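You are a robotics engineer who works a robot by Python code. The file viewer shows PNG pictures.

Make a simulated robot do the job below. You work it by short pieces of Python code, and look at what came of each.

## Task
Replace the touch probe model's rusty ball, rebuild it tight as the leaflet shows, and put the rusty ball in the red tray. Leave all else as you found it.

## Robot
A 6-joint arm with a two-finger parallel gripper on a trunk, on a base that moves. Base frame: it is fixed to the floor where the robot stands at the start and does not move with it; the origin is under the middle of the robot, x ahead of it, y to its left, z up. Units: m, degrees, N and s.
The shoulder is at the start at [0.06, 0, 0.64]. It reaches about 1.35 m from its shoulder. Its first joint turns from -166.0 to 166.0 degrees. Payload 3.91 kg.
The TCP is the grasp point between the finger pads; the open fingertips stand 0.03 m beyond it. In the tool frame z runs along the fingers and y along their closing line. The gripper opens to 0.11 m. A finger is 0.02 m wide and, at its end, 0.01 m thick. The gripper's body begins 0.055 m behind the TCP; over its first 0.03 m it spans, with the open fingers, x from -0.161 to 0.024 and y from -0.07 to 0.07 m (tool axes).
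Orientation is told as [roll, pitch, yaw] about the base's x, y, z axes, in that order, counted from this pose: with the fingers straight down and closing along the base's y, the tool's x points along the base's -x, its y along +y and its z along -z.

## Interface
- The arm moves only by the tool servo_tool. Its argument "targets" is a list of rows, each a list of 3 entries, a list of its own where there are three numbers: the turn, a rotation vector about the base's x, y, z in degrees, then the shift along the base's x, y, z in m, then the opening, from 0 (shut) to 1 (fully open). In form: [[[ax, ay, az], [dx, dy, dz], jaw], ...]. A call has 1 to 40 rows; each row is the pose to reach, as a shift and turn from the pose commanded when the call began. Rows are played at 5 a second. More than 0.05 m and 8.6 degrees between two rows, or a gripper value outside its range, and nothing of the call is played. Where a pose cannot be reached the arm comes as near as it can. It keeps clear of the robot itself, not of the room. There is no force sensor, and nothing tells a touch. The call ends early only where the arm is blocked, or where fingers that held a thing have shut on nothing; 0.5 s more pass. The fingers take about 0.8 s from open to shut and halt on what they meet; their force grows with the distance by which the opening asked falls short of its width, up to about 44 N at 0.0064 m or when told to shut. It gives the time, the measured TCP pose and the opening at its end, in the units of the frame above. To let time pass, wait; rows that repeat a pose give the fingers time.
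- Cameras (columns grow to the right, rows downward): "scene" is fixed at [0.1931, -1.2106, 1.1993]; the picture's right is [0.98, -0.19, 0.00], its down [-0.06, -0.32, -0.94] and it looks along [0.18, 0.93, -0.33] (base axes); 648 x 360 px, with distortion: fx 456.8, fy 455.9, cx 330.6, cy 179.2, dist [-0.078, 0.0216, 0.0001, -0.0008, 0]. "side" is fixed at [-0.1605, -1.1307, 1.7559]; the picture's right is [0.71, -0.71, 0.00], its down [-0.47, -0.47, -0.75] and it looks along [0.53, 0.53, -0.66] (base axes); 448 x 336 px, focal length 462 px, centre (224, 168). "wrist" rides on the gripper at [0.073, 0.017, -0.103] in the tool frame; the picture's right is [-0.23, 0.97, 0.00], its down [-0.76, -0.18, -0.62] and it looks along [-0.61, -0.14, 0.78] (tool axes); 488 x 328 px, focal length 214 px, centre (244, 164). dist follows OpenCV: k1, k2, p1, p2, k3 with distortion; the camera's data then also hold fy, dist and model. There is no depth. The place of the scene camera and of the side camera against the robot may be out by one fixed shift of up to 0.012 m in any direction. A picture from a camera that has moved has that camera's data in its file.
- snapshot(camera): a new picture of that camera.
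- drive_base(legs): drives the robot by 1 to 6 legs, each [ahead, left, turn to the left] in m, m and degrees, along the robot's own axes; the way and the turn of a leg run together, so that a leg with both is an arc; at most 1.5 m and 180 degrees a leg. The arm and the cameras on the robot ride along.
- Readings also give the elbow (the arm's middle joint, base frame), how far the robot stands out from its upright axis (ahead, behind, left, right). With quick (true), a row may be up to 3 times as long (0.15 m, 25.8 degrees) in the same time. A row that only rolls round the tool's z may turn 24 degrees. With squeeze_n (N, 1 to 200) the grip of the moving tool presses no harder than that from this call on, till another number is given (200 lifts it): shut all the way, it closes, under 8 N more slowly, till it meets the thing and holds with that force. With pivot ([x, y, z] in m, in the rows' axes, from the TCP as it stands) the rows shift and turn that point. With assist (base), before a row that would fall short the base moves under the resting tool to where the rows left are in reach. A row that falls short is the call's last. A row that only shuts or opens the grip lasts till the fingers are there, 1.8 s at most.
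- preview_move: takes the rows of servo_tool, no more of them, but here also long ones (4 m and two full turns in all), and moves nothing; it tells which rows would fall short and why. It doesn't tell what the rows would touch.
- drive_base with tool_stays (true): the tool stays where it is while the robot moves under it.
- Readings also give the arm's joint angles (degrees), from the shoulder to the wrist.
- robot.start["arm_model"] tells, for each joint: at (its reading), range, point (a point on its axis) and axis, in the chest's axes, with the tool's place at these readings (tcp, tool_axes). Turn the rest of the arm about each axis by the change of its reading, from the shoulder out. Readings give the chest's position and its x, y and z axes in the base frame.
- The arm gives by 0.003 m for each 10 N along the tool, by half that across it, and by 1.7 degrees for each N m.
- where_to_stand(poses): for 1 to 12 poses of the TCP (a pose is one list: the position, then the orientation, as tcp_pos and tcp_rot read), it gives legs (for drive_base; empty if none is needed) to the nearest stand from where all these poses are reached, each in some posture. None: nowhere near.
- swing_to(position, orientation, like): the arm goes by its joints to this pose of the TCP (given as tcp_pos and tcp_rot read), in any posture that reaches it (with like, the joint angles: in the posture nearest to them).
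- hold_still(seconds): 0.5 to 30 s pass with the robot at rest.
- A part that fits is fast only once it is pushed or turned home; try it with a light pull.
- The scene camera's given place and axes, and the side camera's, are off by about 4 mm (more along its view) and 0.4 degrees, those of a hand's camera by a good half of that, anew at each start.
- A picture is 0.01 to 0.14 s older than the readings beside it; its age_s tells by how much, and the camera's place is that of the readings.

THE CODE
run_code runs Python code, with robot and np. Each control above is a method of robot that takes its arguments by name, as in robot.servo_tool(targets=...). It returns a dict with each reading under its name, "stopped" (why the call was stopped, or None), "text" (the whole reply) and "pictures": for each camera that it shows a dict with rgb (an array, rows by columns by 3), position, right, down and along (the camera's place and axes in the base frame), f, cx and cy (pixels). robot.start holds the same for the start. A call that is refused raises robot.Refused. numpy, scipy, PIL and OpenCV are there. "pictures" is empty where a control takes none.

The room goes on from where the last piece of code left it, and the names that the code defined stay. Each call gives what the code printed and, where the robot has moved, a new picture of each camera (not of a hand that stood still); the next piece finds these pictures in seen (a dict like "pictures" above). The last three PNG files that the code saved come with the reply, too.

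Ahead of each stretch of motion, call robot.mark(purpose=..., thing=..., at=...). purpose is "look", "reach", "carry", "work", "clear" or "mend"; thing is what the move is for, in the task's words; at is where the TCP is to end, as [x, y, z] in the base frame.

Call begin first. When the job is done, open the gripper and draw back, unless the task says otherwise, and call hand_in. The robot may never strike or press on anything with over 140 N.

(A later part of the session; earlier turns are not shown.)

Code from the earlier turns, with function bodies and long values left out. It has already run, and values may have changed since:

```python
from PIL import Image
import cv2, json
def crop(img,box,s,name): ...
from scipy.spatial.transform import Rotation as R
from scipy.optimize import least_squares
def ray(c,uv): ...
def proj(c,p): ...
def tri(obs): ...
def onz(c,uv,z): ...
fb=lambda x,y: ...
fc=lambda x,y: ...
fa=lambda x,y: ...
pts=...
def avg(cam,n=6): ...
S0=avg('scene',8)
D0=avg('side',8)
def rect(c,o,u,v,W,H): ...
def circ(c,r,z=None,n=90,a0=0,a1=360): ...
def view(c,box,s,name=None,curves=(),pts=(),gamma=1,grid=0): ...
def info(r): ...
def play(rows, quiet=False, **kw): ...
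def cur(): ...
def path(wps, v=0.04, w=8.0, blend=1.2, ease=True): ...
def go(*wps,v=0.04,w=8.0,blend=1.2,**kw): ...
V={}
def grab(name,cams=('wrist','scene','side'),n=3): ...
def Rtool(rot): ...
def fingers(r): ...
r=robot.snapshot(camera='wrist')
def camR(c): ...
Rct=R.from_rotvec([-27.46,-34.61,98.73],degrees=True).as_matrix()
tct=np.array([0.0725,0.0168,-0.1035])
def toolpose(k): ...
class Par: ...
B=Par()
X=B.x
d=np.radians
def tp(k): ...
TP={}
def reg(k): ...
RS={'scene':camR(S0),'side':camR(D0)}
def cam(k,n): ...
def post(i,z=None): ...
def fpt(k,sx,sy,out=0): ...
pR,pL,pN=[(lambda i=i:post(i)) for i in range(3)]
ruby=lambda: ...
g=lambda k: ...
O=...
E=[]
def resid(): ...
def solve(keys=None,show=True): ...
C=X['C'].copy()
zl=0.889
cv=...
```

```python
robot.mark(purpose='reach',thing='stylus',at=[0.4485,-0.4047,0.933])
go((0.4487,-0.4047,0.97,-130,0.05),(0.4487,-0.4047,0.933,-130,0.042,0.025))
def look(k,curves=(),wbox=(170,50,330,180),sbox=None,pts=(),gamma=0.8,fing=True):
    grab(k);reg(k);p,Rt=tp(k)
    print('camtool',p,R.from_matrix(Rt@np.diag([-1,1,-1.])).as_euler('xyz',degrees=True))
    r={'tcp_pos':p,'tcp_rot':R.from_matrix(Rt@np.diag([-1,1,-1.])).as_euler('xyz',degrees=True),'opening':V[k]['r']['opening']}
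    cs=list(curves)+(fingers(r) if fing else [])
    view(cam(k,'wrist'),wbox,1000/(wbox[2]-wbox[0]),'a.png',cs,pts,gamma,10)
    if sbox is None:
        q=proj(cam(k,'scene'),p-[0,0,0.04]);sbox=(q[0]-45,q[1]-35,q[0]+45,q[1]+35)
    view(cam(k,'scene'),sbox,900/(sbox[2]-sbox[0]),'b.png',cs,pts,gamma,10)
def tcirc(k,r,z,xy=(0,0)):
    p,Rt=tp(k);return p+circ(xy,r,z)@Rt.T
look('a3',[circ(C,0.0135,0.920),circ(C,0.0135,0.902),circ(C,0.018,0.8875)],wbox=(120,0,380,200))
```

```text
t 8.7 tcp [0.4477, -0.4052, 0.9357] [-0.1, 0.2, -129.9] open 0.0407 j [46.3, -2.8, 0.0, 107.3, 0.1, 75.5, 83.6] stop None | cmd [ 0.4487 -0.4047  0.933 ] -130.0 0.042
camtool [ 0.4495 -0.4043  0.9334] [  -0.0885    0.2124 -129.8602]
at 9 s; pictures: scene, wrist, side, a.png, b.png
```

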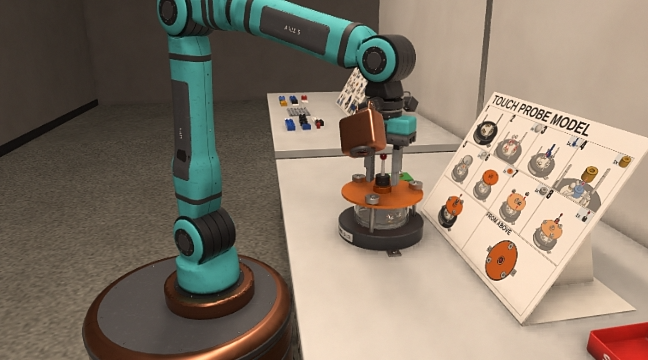

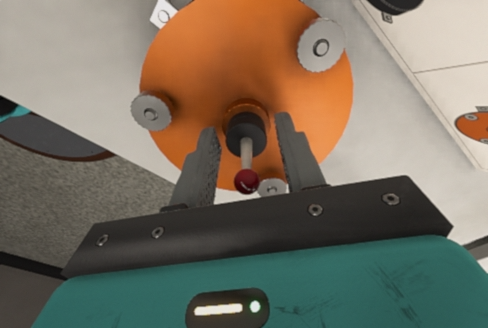

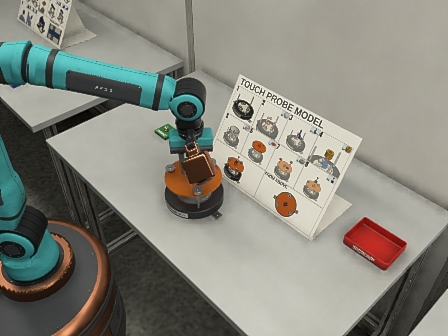

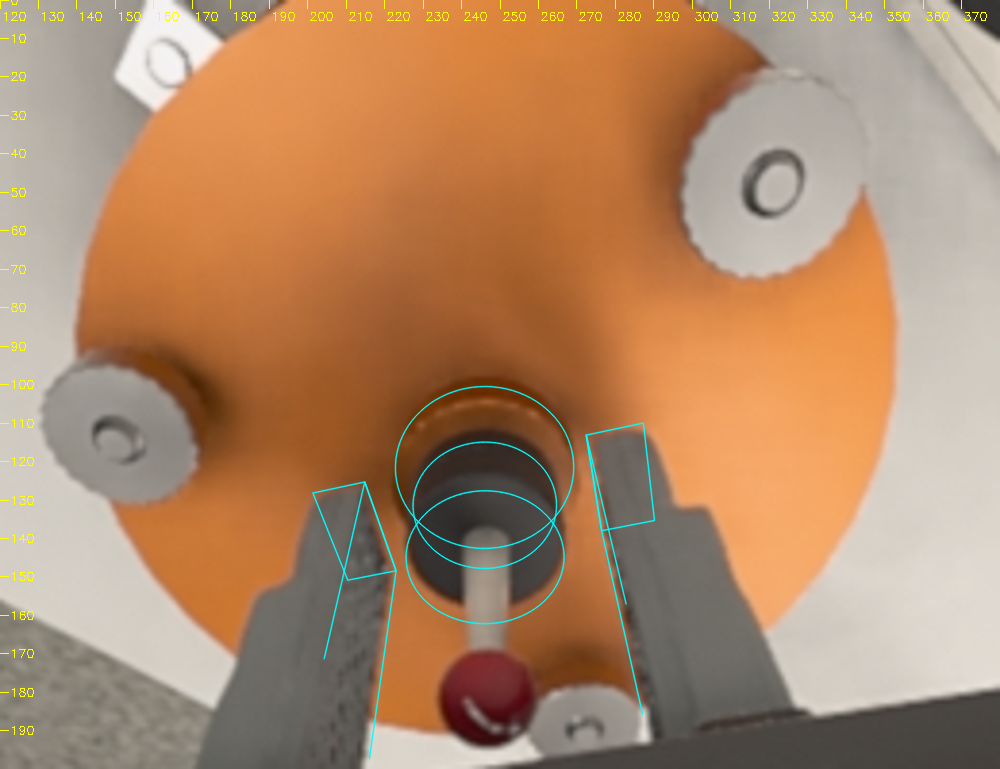

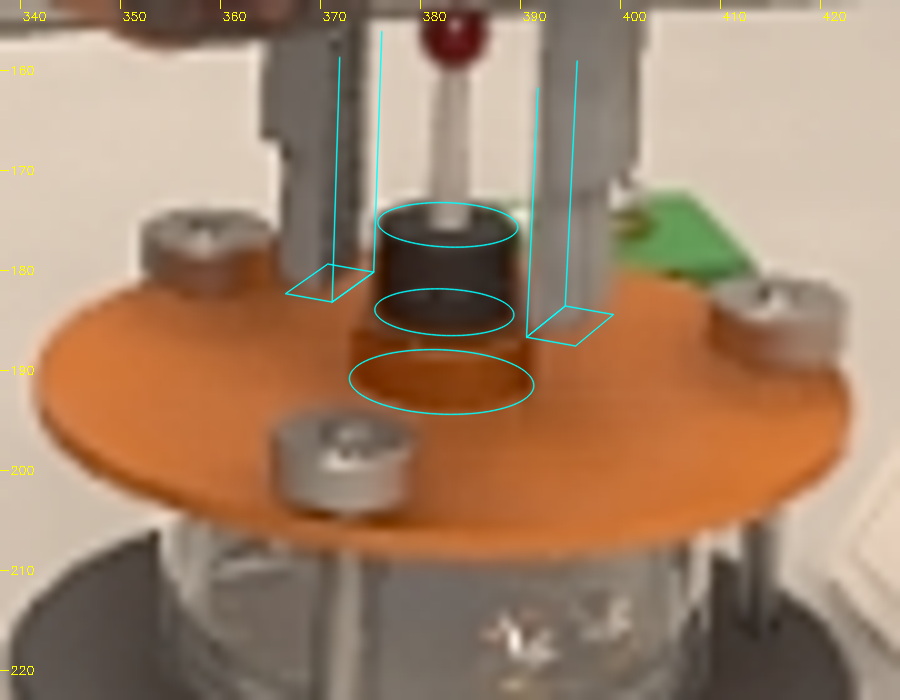

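```python
B.add('off',[0,0,0.0015],.002)
def reg(k,sd=.0004):
    p,Rt=toolpose(k);TP[k]=(V[k]['st']['p'].copy(),Rt);RD[k]=(p+np.array(V[k]['r']['tcp_pos']))/2;B.add('v_'+k,np.zeros(6),[sd]*3+[d(.12)]*3)
RD={}
def tp(k):
    p,Rt=TP[k];e=X['v_'+k];return p+X['off']+e[:3],R.from_rotvec(e[3:]).as_matrix()@Rt
for k in V: reg(k)
def resid(only=None):
    cs={};out=[]
    def gc(k,n):
        if (k,n) not in cs: cs[k,n]=cam(k,n)
        return cs[k,n]
    for k,n,f,uv,s in O:
        if only is None or k in only: out.append((proj(gc(k,n),f())-uv)/s)
    for k,n,f,uv,s in E:
        if only is None or k in only: out.append(circres(gc(k,n),*f(),uv)/s)
    for k in RD:
        if only is None or k in only: out.append((tp(k)[0]-RD[k])/0.0008)
    return np.concatenate(out)
s=1000/260
O+=[('a3','wrist',pL,(120+117/s,441/s),.4),('a3','wrist',pR,(120+775/s,184/s),.4),('a3','wrist',pN,(120+586/s,733/s),.6),('a3','wrist',ruby,(120+488/s,697/s),.3),('a3','wrist',g('tabL'),(120+169/s,62/s),.5),
('a3','scene',fpt('a3',0,1,.005),(338+565/10,153+319/10),.5)]
solve()
print(tp('a3')[0],ruby())
```

```text
cost 14.351803380647745 157
wrist [ 2.8 -0.7 -1.4  0.1  6.6 -0.2] +- [0.8 0.5 1.2 2.2 3.4 3.4]
scene [-0.1  3.3  2.3  2.8 -1.7 -1.1] +- [3.7 4.9 4.1 4.9 3.8 4.5]
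side [ 3.4  0.2 -3.6  0.7  0.4 -2.8] +- [5.8 6.6 6.7 5.1 4.9 4.8]
v_start [ 0.1 -0.  -0.2  0.   0.  -0. ] +- [0.4 0.4 0.4 2.1 2.1 2.1]
v_a1 [-0.1 -0.1  0.1 -0.3  0.2 -0.4] +- [0.3 0.3 0.3 1.9 2.  1.9]
v_a2 [ 0.2  0.2 -0.   0.6 -0.3  0.4] +- [0.3 0.3 0.3 1.8 1.8 1.8]
C [ 448.7 -404.5] +- [0.5 0.5]
Rp [68.2] +- [0.3]
a0 [-39.1] +- [3.8]
zp [900.5] +- [1.2]
zr [957.2] +- [1.2]
tabL [ 452.7 -307.1  802.5] +- [0.7 0.9 2.2]
tabN [ 446.3 -499.6  802.7] +- [1.7 3.  2.7]
nb [ 588.1 -111.5  822.2] +- [3.3 6.  3.8]
fw [9.5] +- [0.3]
fz [29.7] +- [1.]
fo [0.6] +- [0.2]
v_a3 [-0.1 -0.1  0.1 -0.2 -0.1  0.1] +- [0.3 0.3 0.3 1.9 1.9 1.8]
off [-0.2 -0.   1.4] +- [0.4 0.4 0.5]
[ 0.4483 -0.4048  0.9345] [ 0.4487 -0.4045  0.9572]
at 9 s; pictures: none, as the robot has not moved
```

```python
def jaw(w,**kw):
    q=cur();q[4]=w;return play([q],**kw)
robot.mark(purpose='work',thing='stylus: grip and pull off',at=[0.4487,-0.4047,0.938])
jaw(0.0,squeeze_n=25)
grab('g1')
go((None,None,0.938,None,None,0.003),blend=0.5)
look('g2',fing=False)
ims=[view(cam('a3','scene')|{'rgb':V[k]['scene']['rgb']},(345,145,420,235),7,None,gamma=0.7) for k in('a3','g1','g2')]
Image.fromarray(np.hstack(ims)).save('c.png')
```

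```text
t 9.9 tcp [0.4481, -0.4049, 0.9356] [-0.2, -0.1, -129.9] open 0.0269 j [46.2, -2.8, 0.0, 107.2, -0.1, 75.6, 83.7] stop None | cmd [ 0.4487 -0.4047  0.933 ] -130.0 0.0
t 11.1 tcp [0.4493, -0.4038, 0.9408] [-0.3, 0.0, -129.9] open 0.0269 j [46.2, -2.8, 0.0, 106.7, 0.0, 76.2, 83.7] stop None | cmd [ 0.4487 -0.4047  0.938 ] -130.0 0.0
camtool [ 0.4485 -0.4047  0.9394] [  -0.2976    0.0915 -129.9406]
at 11 s; pictures: scene, wrist, side, a.png, b.png, c.png
```

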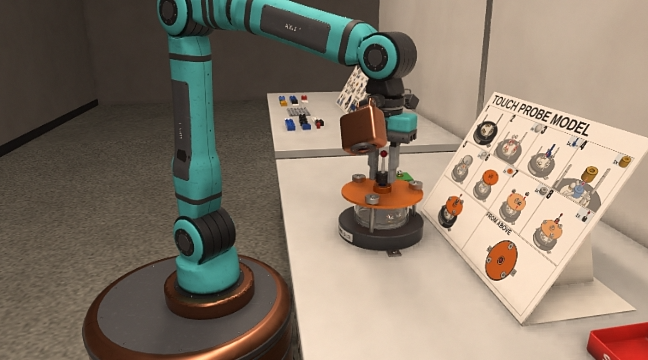

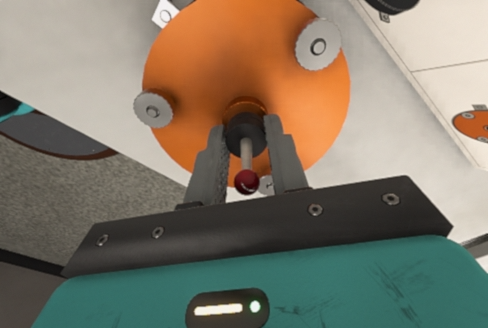

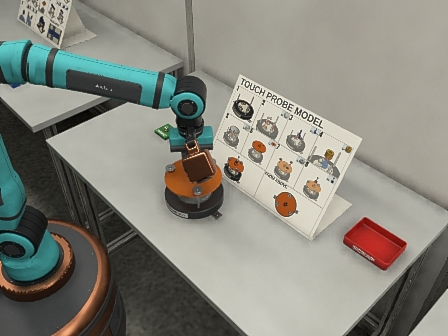

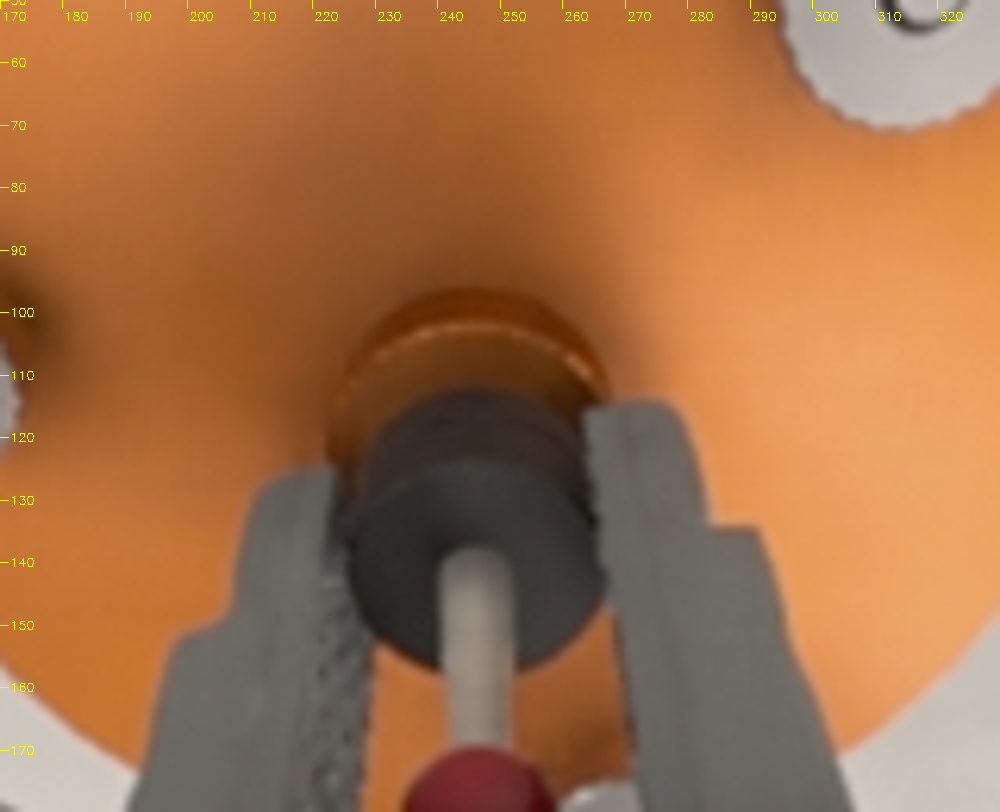

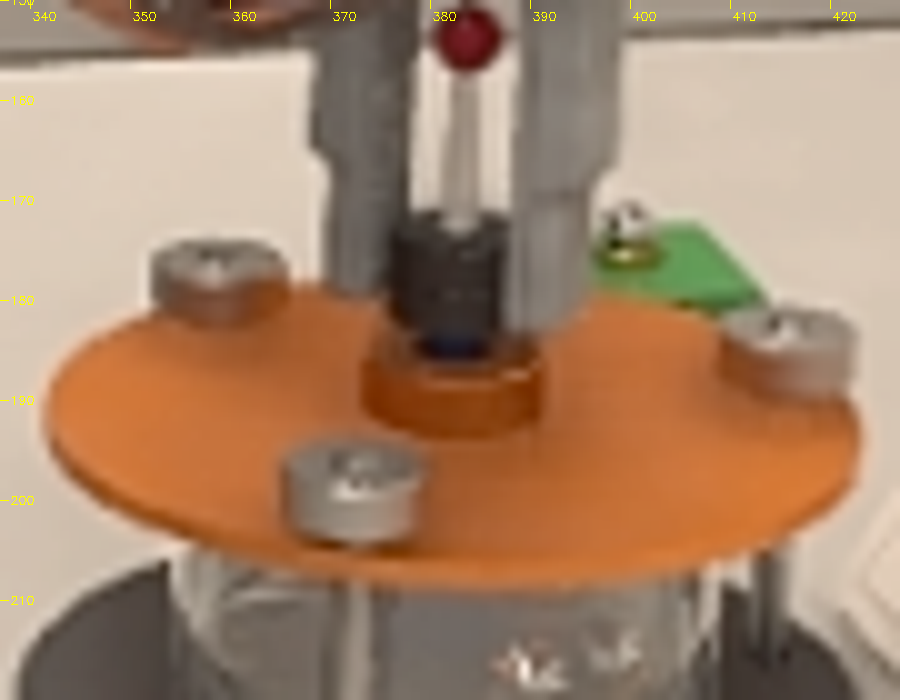

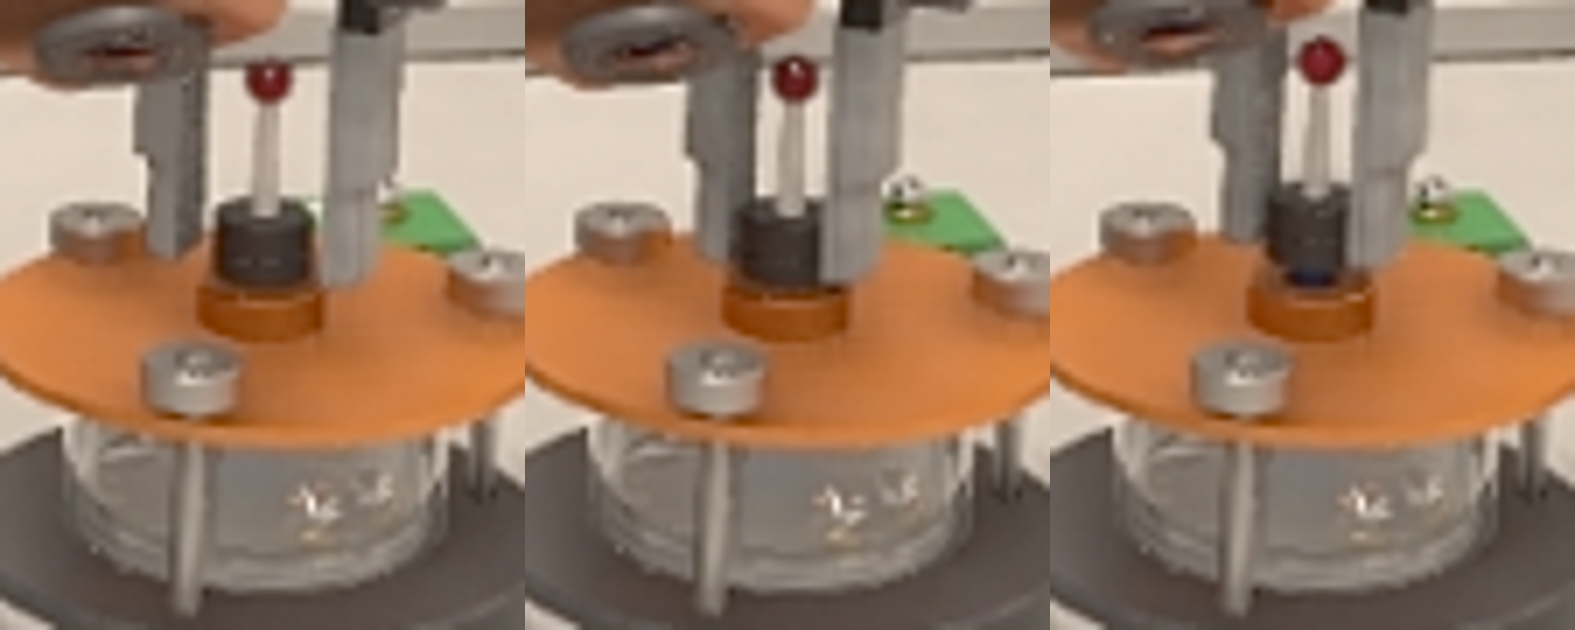

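```python
robot.mark(purpose='work',thing='stylus: pull off',at=[0.4487,-0.4047,0.948])
go((None,None,0.948,None,None,0.004),blend=0.5)
grab('g3');reg('g3')
ims=[view(cam('a3','scene')|{'rgb':V[k]['scene']['rgb']},(345,140,420,235),7,None,gamma=0.6) for k in('g1','g2','g3')]
Image.fromarray(np.hstack(ims)).save('c.png')
df=[np.clip(128+4*(V[k]['scene']['rgb'].astype(int)-V['g1']['scene']['rgb']),0,255).astype(np.uint8) for k in('g2','g3')]
Image.fromarray(np.hstack([view({'rgb':x},(345,140,420,235),7) for x in df])).save('b.png')
```

```text
t 12.5 tcp [0.4491, -0.4045, 0.9511] [-0.3, 0.0, -129.9] open 0.0269 j [46.2, -3.0, 0.0, 105.9, 0.0, 77.2, 83.7] stop None | cmd [ 0.4487 -0.4047  0.948 ] -130.0 0.0
at 12 s; pictures: scene, wrist, side, c.png, b.png
```

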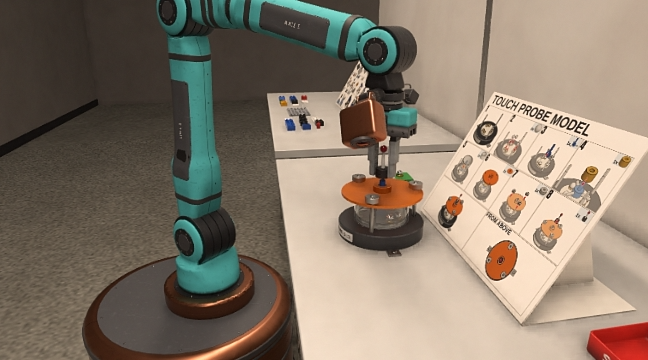

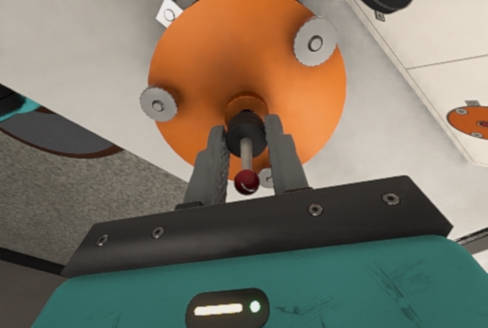

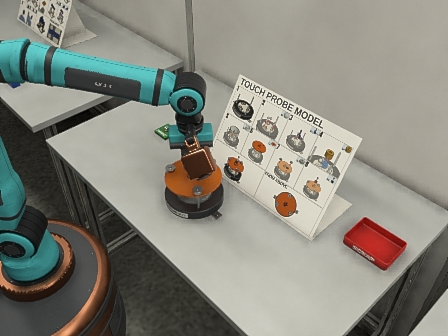

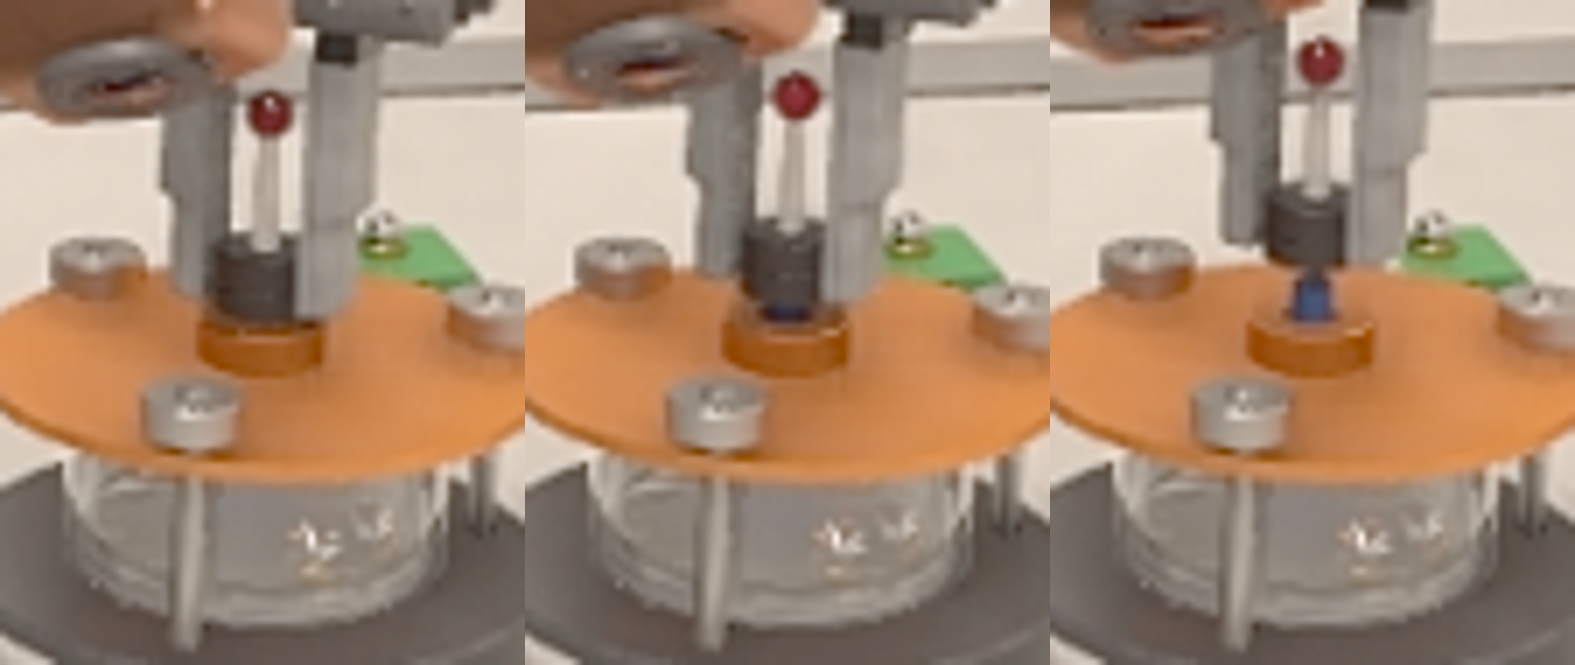

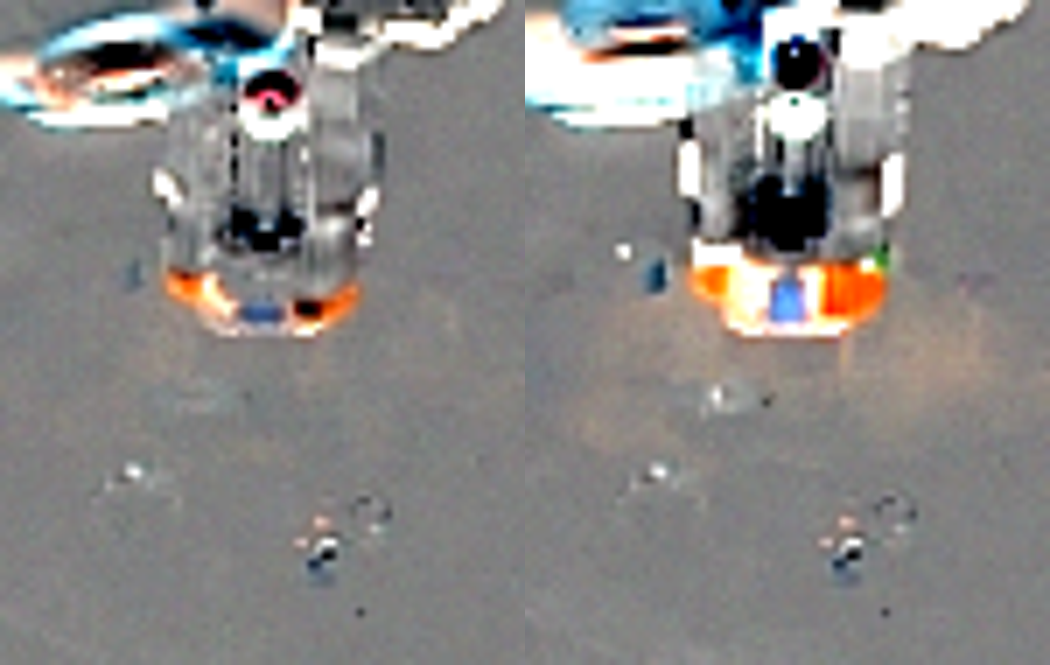

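```python
C=X['C'].copy()
sc=cam('g3','scene');sd_=cam('start','side')
view(sc,(360,140,410,200),18,'a.png',[circ(C,0.0135,0.916),circ(C,0.0135,0.934),circ(C,0.005,0.910),circ(C,0.007,0.901),circ(C,0.018,0.897),circ(C,0.018,0.8875,a0=160,a1=350)],gamma=0.7)
for n,uv in dict(tl=(47,141),far=(200,70),near=(248,335),tray1=(365,217),tray2=(407,241),tray3=(385,262),tray4=(344,237),leafBR=(311.6,240.6)).items(): print(n,onz(sd_,uv,0.8 if 'tray' not in n else 0.83))
for k in ('leafTL','leafBR','footR'): print(k,tri([(sc,pts[k][0]),(sd_,pts[k][1])]))
im=rect(sd_,[1.0,0.25,0.8],[0,-1.4,0],[-0.8,0,0],1400,800);Image.fromarray(im).save('b.png')
```

```text
tl [0.2815 0.1406 0.8   ]
far [0.9589 0.123  0.8   ]
near [ 0.2459 -0.8021  0.8   ]
tray1 [ 0.7046 -0.8047  0.83  ]
tray2 [ 0.7087 -0.9255  0.83  ]
tray3 [ 0.6104 -0.92    0.83  ]
tray4 [ 0.6063 -0.8041  0.83  ]
leafBR [ 0.5604 -0.7399  0.8   ]
leafTL (array([ 0.715 , -0.3252,  1.0637]), [array([-0.1,  0. ]), array([ 0., -0.])])
leafBR (array([ 0.5559, -0.7418,  0.8044]), [array([ 0.6, -0.3]), array([-0.2,  0.2])])
footR (array([ 0.7519, -0.7406,  0.7975]), [array([-0.6,  0.2]), array([ 0.3, -0.1])])
at 12 s; pictures: a.png, b.png
```

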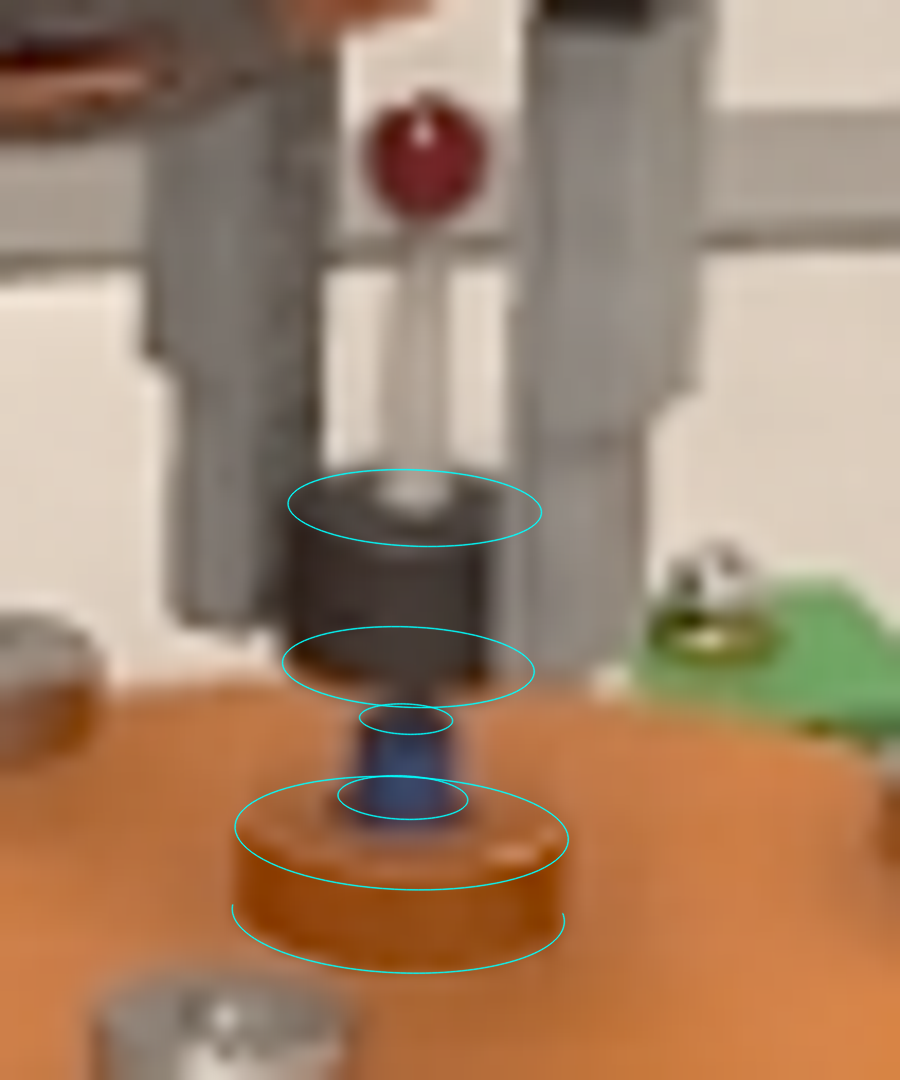

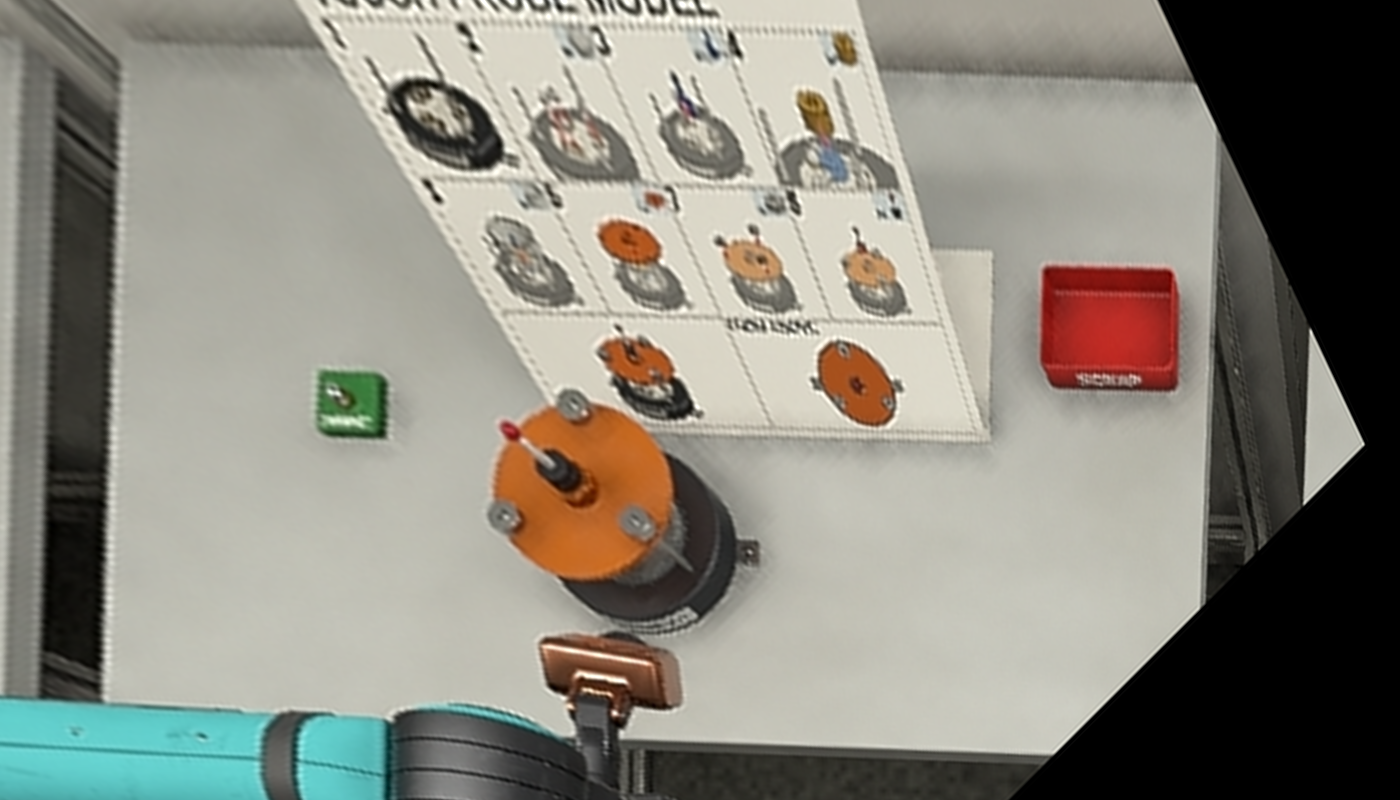

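```python
PK={}
PK['stylus']=(0.47,-0.68,0.8315,-130)
robot.mark(purpose='carry',thing='stylus',at=[0.47,-0.68,0.8315])
go((None,None,0.972,None,None,0.02),(0.46,-0.54,0.972,None,None),(0.47,-0.68,0.89,None,None),(None,None,0.842,None,None,0.03),(None,None,0.8315,None,None,0.006))
q=np.array([0.47,-0.68])
look('s1',[circ(q,0.0135,0.8),circ(q,0.0135,0.818)],fing=False)
```

```text
t 15.6 tcp [0.4692, -0.68, 0.8324] [-0.3, 0.0, -129.9] open 0.0269 j [59.0, 21.2, 0.0, 87.7, -0.1, 71.2, 70.9] stop None | cmd [ 0.47   -0.68    0.8315] -130.0 0.0
camtool [ 0.4698 -0.68    0.8329] [  -0.411     0.0704 -129.848 ]
at 16 s; pictures: scene, wrist, side, a.png, b.png
```

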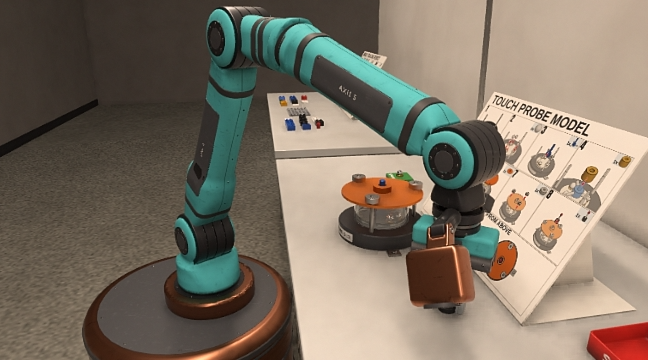

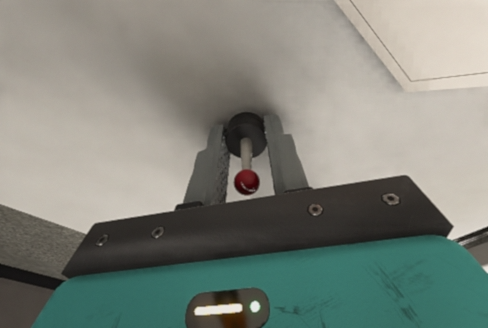

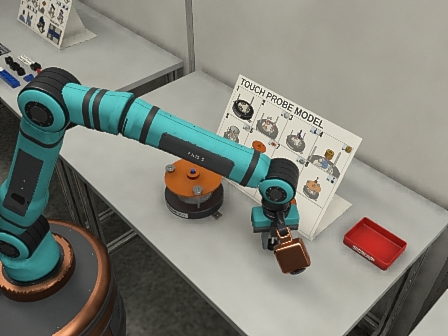

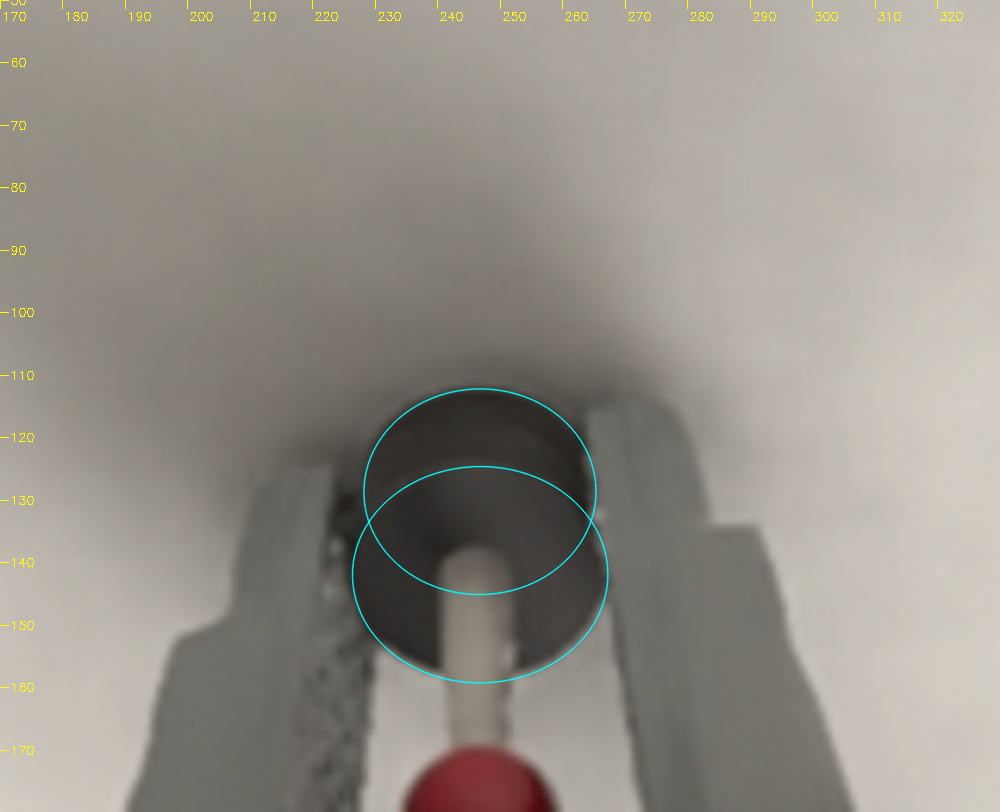

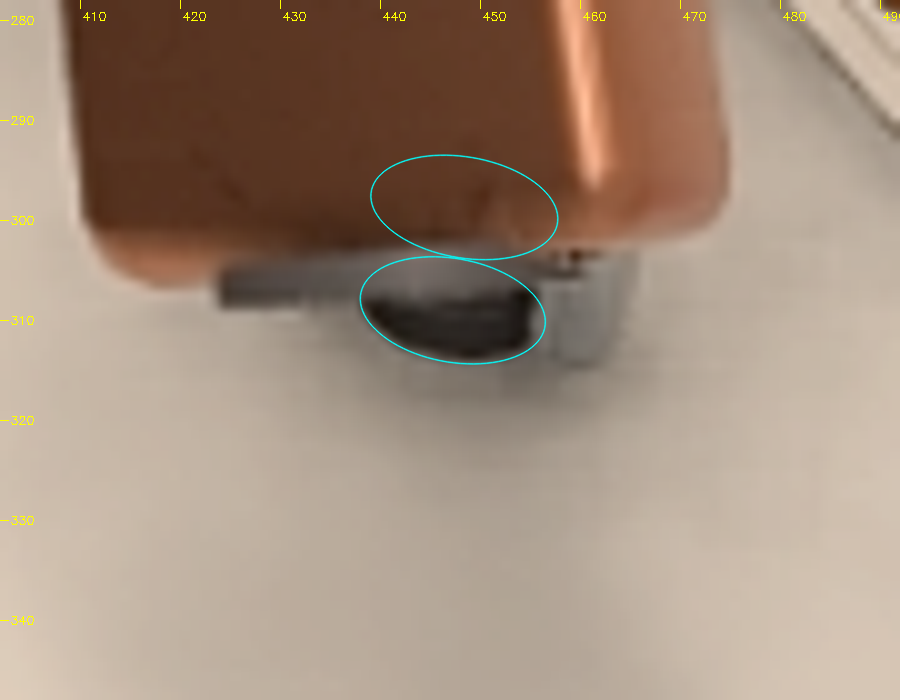

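```python
def shift(k1,k2,n,box):
    a=V[k1][n]['rgb'].astype(np.float32).mean(2);b=V[k2][n]['rgb'].astype(np.float32).mean(2)
    x0,y0,x1,y1=[int(round(t)) for t in box];T=a[y0:y1,x0:x1]
    m=12;X0=max(x0-m,0);Y0=max(y0-m,0);res=cv2.matchTemplate(b[Y0:y1+m,X0:x1+m],T,cv2.TM_CCOEFF_NORMED);_,mx,_,l=cv2.minMaxLoc(res)
    Wm=np.array([[1,0,X0+l[0]],[0,1,Y0+l[1]]],np.float32)
    try: cc,Wm=cv2.findTransformECC(T,b,Wm,cv2.MOTION_TRANSLATION,(3,100,1e-6),None,1)
    except Exception as e: cc=-mx
    return np.round(Wm[:,2]-[x0,y0],2),round(cc,3)
robot.mark(purpose='clear',thing='stylus',at=[0.47,-0.68,0.92])
jaw(0.044)
grab('s2');reg('s2')
print('ruby shift',shift('s1','s2','wrist',(232,166,262,196)),'bg',shift('s1','s2','wrist',(380,55,440,100)),'scene copper',shift('s1','s2','scene',(405,245,475,300)))
n=post(2);print(n)
robot.mark(purpose='reach',thing='near thumb nut',at=[n[0],n[1],0.92])
go((None,None,0.92,None,None,0.03),(0.455,-0.62,0.965,-165,None),(n[0],n[1],0.965,-220,None),(None,None,0.945,None,None,0.02))
nc=[circ(post(i),0.0135,0.8995) for i in range(3)]
look('n1',nc+[circ(C,0.005,0.912)],wbox=(120,0,380,200),pts=[post(i) for i in range(3)])
```

```text
t 16.2 tcp [0.4689, -0.6796, 0.8328] [-0.1, 0.2, -129.9] open 0.0439 j [59.1, 21.1, 0.0, 87.8, 0.3, 70.9, 70.7] stop None | cmd [ 0.47   -0.68    0.8315] -130.0 0.044
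ruby shift (array([ 0.78, -1.61]), 0.983) bg (array([-0.59, -0.4 ]), 0.987) scene copper (array([-1.03,  0.06]), 0.986)
[ 0.4123 -0.4621  0.9005]
t 20.1 tcp [0.4133, -0.4638, 0.9477] [0.2, -0.1, 140.1] open 0.0439 j [52.8, -1.1, 0.0, 104.2, -0.1, 76.7, 167.2] stop None | cmd [ 0.4123 -0.4621  0.945 ] -220.0 0.044
camtool [ 0.4121 -0.4622  0.9464] [  0.1938   0.078  140.096 ]
at 20 s; pictures: scene, wrist, side, a.png, b.png
```

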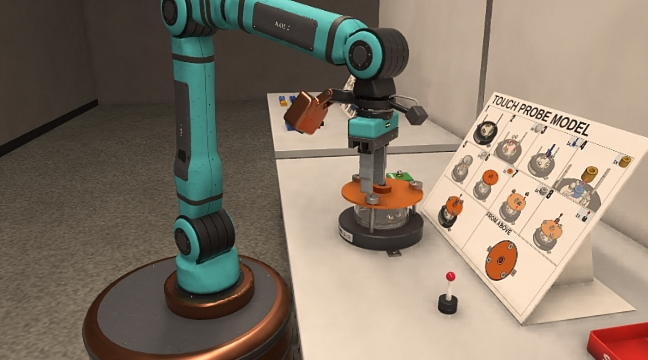

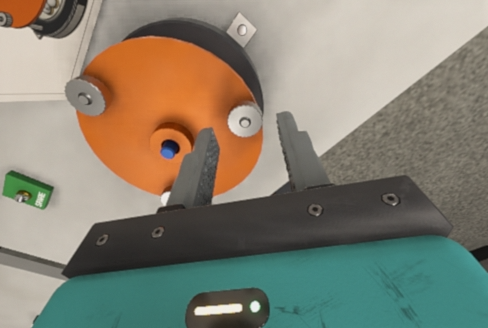

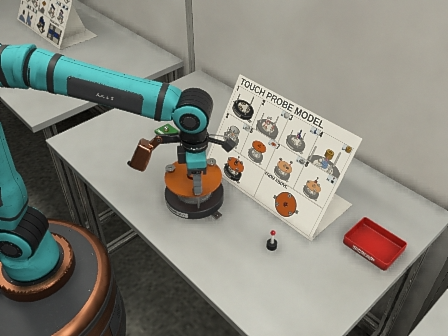

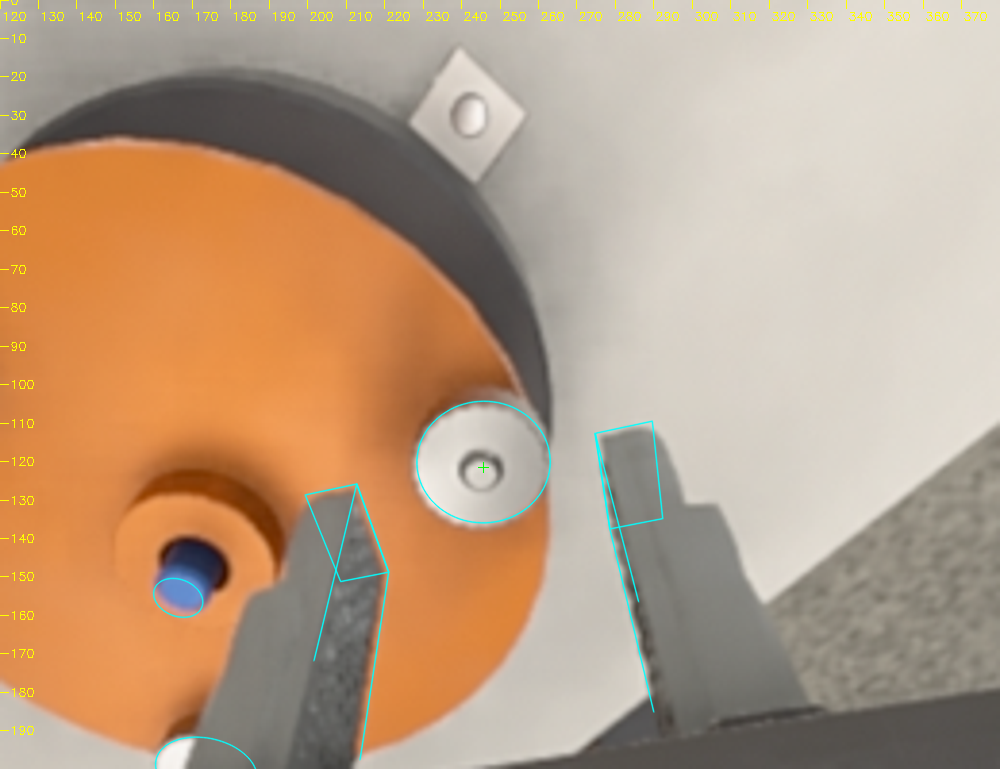

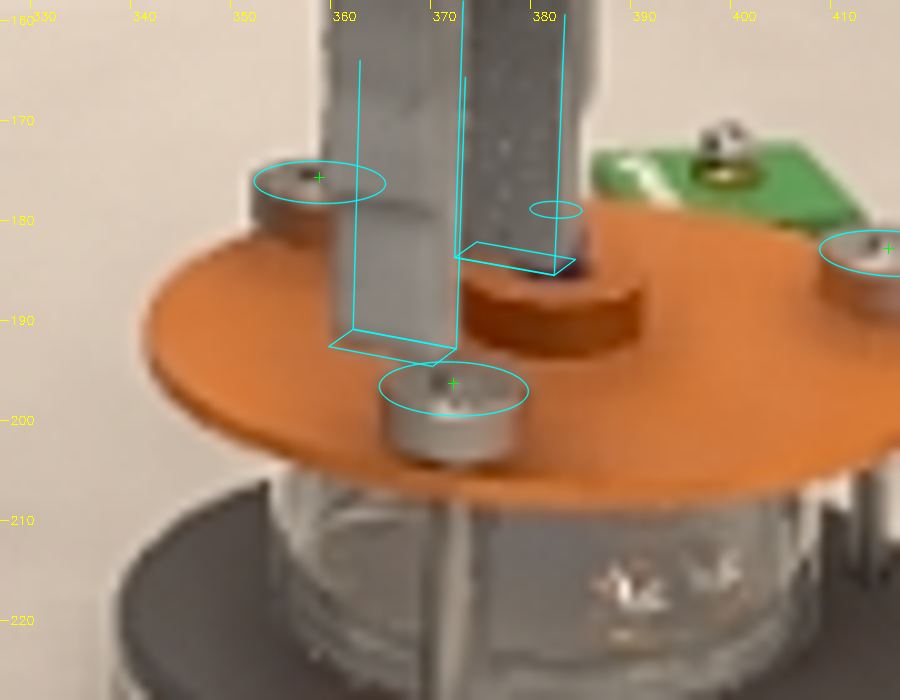

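```python
from scipy.ndimage import map_coordinates, gaussian_filter1d
def edges(c,P3,rng=2.5,minc=8,ch=None):
    q=proj(c,P3);t=np.gradient(q,axis=0);t/=np.linalg.norm(t,axis=1)[:,None];nn=np.stack([t[:,1],-t[:,0]],1)
    s=np.arange(-rng-1,rng+1.01,0.1);img=c['rgb'].astype(float);gimg=img@np.array(ch if ch is not None else [.3,.59,.11]);out=[]
    for a,b in zip(q,nn):
        xy=a+s[:,None]*b-0.5
        if xy.min()<0 or xy[:,0].max()>img.shape[1]-1 or xy[:,1].max()>img.shape[0]-1: continue
        pr=map_coordinates(gimg,[xy[:,1],xy[:,0]],order=1);gr=np.abs(gaussian_filter1d(pr,5,order=1))*10
        gr[:10]=0;gr[-10:]=0;i=gr.argmax()
        if gr[i]>minc and 10<i<len(s)-11: out.append(a+s[i]*b)
    return np.array(out)
def rays(c,uv):
    uv=np.atleast_2d(uv).astype(float)
    if 'dist' in c:
        K=np.array([[c['f'],0,c['cx']],[0,c['fy'],c['cy']],[0,0,1]]);xy=cv2.undistortPoints(uv[:,None],K,np.array(c['dist']))[:,0]
    else: xy=(uv-[c['cx'],c['cy']])/c['f']
    return xy[:,:1]*c['right']+xy[:,1:]*c['down']+c['along']
def circres(c,ctr,r,uv):
    D=rays(c,uv);p=c['position']+D*((ctr[2]-c['position'][2])/D[:,2:]);u=p[:,:2]-ctr[:2];u/=np.linalg.norm(u,axis=1)[:,None]
    P0=np.c_[ctr[:2]+r*u,p[:,2]];q0=np.atleast_2d(proj(c,P0));t=np.atleast_2d(proj(c,P0+1e-4*np.c_[-u[:,1],u[:,0],0*u[:,0]]))-q0;t/=np.linalg.norm(t,axis=1)[:,None]
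    e=uv-q0;return e[:,0]*t[:,1]-e[:,1]*t[:,0]
def addc(k,n,f,arcs,s=.6,step=10,**kw):
    c=cam(k,n);ctr,r=f();L=[edges(c,circ(ctr,r,None,max(3,int((b-a)/step)),a,b),**kw) for a,b in arcs];L=[l for l in L if len(l)]
    if not L: print('none',k,n);return
    uv=np.vstack(L);E.append((k,n,f,uv,s));e=circres(c,ctr,r,uv);print(k,n,len(uv),'mean',e.mean().round(2),'sd',e.std().round(2))
s=1000/260
B.add('zs',.912,.01)
O+=[('n1','wrist',pN,(120+481/s,473/s),.4),('n1','wrist',g('tabN'),(120+470/s,115/s),.5),('n1','wrist',lambda:np.r_[X['C'],X['zs']],(120+181/s,593/s),.6)]
B.add('zl',.8875,.005);B.add('rl',.08,.003);B.add('zn',.8995,.005);B.add('rn',.0135,.002);B.add('Cl',[0,0],.0005);B.add('zb',.83,.005);B.add('rb',.085,.003);B.add('zt',.8,.005)
lidc=lambda:(np.r_[X['C']+X['Cl'],X['zl']],X['rl'][0])
nutc=[(lambda i=i:(post(i,X['zn'][0]),X['rn'][0])) for i in range(3)]
solve(show=False)
addc('a1','wrist',lidc,[(15,95),(135,215),(260,335)],ch=[-.5,0,.5]);addc('a2','wrist',lidc,[(15,95),(135,190),(255,270),(300,340)],ch=[-.5,0,.5]);addc('a3','wrist',lidc,[(85,100),(135,180),(285,340)],ch=[-.5,0,.5]);addc('n1','wrist',lidc,[(15,95),(170,215)],ch=[-.5,0,.5])
addc('a1','wrist',nutc[1],[(200,400)],step=20);addc('a1','wrist',nutc[2],[(-60,30)],step=20);addc('a2','wrist',nutc[0],[(80,280)],step=20);addc('a2','wrist',nutc[1],[(190,290)],step=20);addc('a3','wrist',nutc[0],[(150,280)],step=20);addc('a3','wrist',nutc[1],[(190,280)],step=20)
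addc('n1','wrist',nutc[2],[(50,200)],step=15);addc('n1','wrist',nutc[0],[(90,150)],step=15)
solve()
print([post(i) for i in range(3)])
C=X['C'].copy();zl=X['zl'][0];zn=X['zn'][0]
cv=[circ(C,X['rl'][0],zl)]+[circ(post(i),0.0137,zn) for i in range(3)]+[circ(post(i),0.0137,zn-0.01,a0=170,a1=340) for i in range(3)]
view(cam('s1','scene'),(338,168,428,212),16,'a.png',cv);view(cam('s1','scene'),(338,168,428,212),16,'b.png');
```

```text
cost 20.547295693849012 218
a1 wrist 22 mean 0.38 sd 0.5
a2 wrist 16 mean 0.44 sd 0.35
a3 wrist 11 mean 0.79 sd 0.16
n1 wrist 11 mean 1.23 sd 0.28
a1 wrist 10 mean -0.04 sd 0.28
a1 wrist 2 mean -0.54 sd 0.73
a2 wrist 10 mean 0.08 sd 0.24
a2 wrist 5 mean 0.02 sd 0.07
a3 wrist 6 mean -0.23 sd 0.38
a3 wrist 2 mean -0.82 sd 0.13
n1 wrist 10 mean -0.2 sd 0.53
n1 wrist 2 mean -0.1 sd 0.4
cost 31.189426879896203 325
wrist [ 2.9 -0.7 -1.3  0.   5.8 -0.1] +- [0.7 0.4 1.1 1.8 2.8 3.2]
scene [ 0.2  6.   1.4  3.5 -1.2 -2.1] +- [3.6 4.5 4.1 4.8 3.5 4.3]
side [ 3.   0.  -2.9  0.7  0.1 -2.9] +- [5.5 6.4 6.1 4.8 4.8 4.7]
v_start [ 0.  -0.  -0.2  0.  -0.  -0. ] +- [0.4 0.4 0.4 2.1 2.1 2.1]
v_a1 [-0.1 -0.   0.1 -0.  -0.5 -0.5] +- [0.3 0.3 0.3 1.8 1.9 1.8]
v_a2 [ 0.   0.2 -0.   0.9  0.1  0.4] +- [0.3 0.3 0.3 1.8 1.7 1.7]
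C [ 449.  -404.2] +- [0.4 0.4]
Rp [68.] +- [0.3]
a0 [-39.5] +- [3.5]
zp [901.] +- [1.1]
zr [957.5] +- [1.1]
tabL [ 453.  -307.2  803.5] +- [0.7 0.8 1.9]
tabN [ 445.5 -501.   804.6] +- [0.6 0.7 1.6]
nb [ 588.4 -111.4  822.7] +- [3.3 5.9 3.7]
fw [9.5] +- [0.3]
fz [29.6] +- [0.9]
fo [0.5] +- [0.2]
v_a3 [-0.3 -0.   0.1  0.3 -0.3 -0.2] +- [0.3 0.3 0.3 1.7 1.8 1.7]
off [0.1 0.1 1.5] +- [0.3 0.3 0.3]
v_g2 [ 0.1  0.1  0.  -0.   0.  -0. ] +- [0.4 0.4 0.4 2.1 2.1 2.1]
v_g3 [ 0.1  0.2  0.2  0.   0.  -0. ] +- [0.4 0.4 0.4 2.1 2.1 2.1]
v_s1 [-0.2  0.1 -0.1 -0.  -0.  -0. ] +- [0.4 0.4 0.4 2.1 2.1 2.1]
v_s2 [ 0.1  0.1 -0.1  0.  -0.   0. ] +- [0.4 0.4 0.4 2.1 2.1 2.1]
v_n1 [ 0.1 -0.6  0.1 -0.1  0.2  0.3] +- [0.3 0.4 0.3 1.9 1.9 1.9]
zs [909.4] +- [1.3]
zl [886.] +- [1.1]
rl [79.9] +- [0.3]
zn [900.2] +- [1.1]
rn [13.5] +- [0.1]
Cl [-0.   0.1] +- [0.1 0.2]
zb [830.] +- [5.]
rb [85.] +- [3.]
zt [800.] +- [5.]
[array([ 0.517 , -0.4069,  0.901 ]), array([ 0.4173, -0.344 ,  0.901 ]), array([ 0.4127, -0.4618,  0.901 ])]
at 20 s; pictures: a.png, b.png
```

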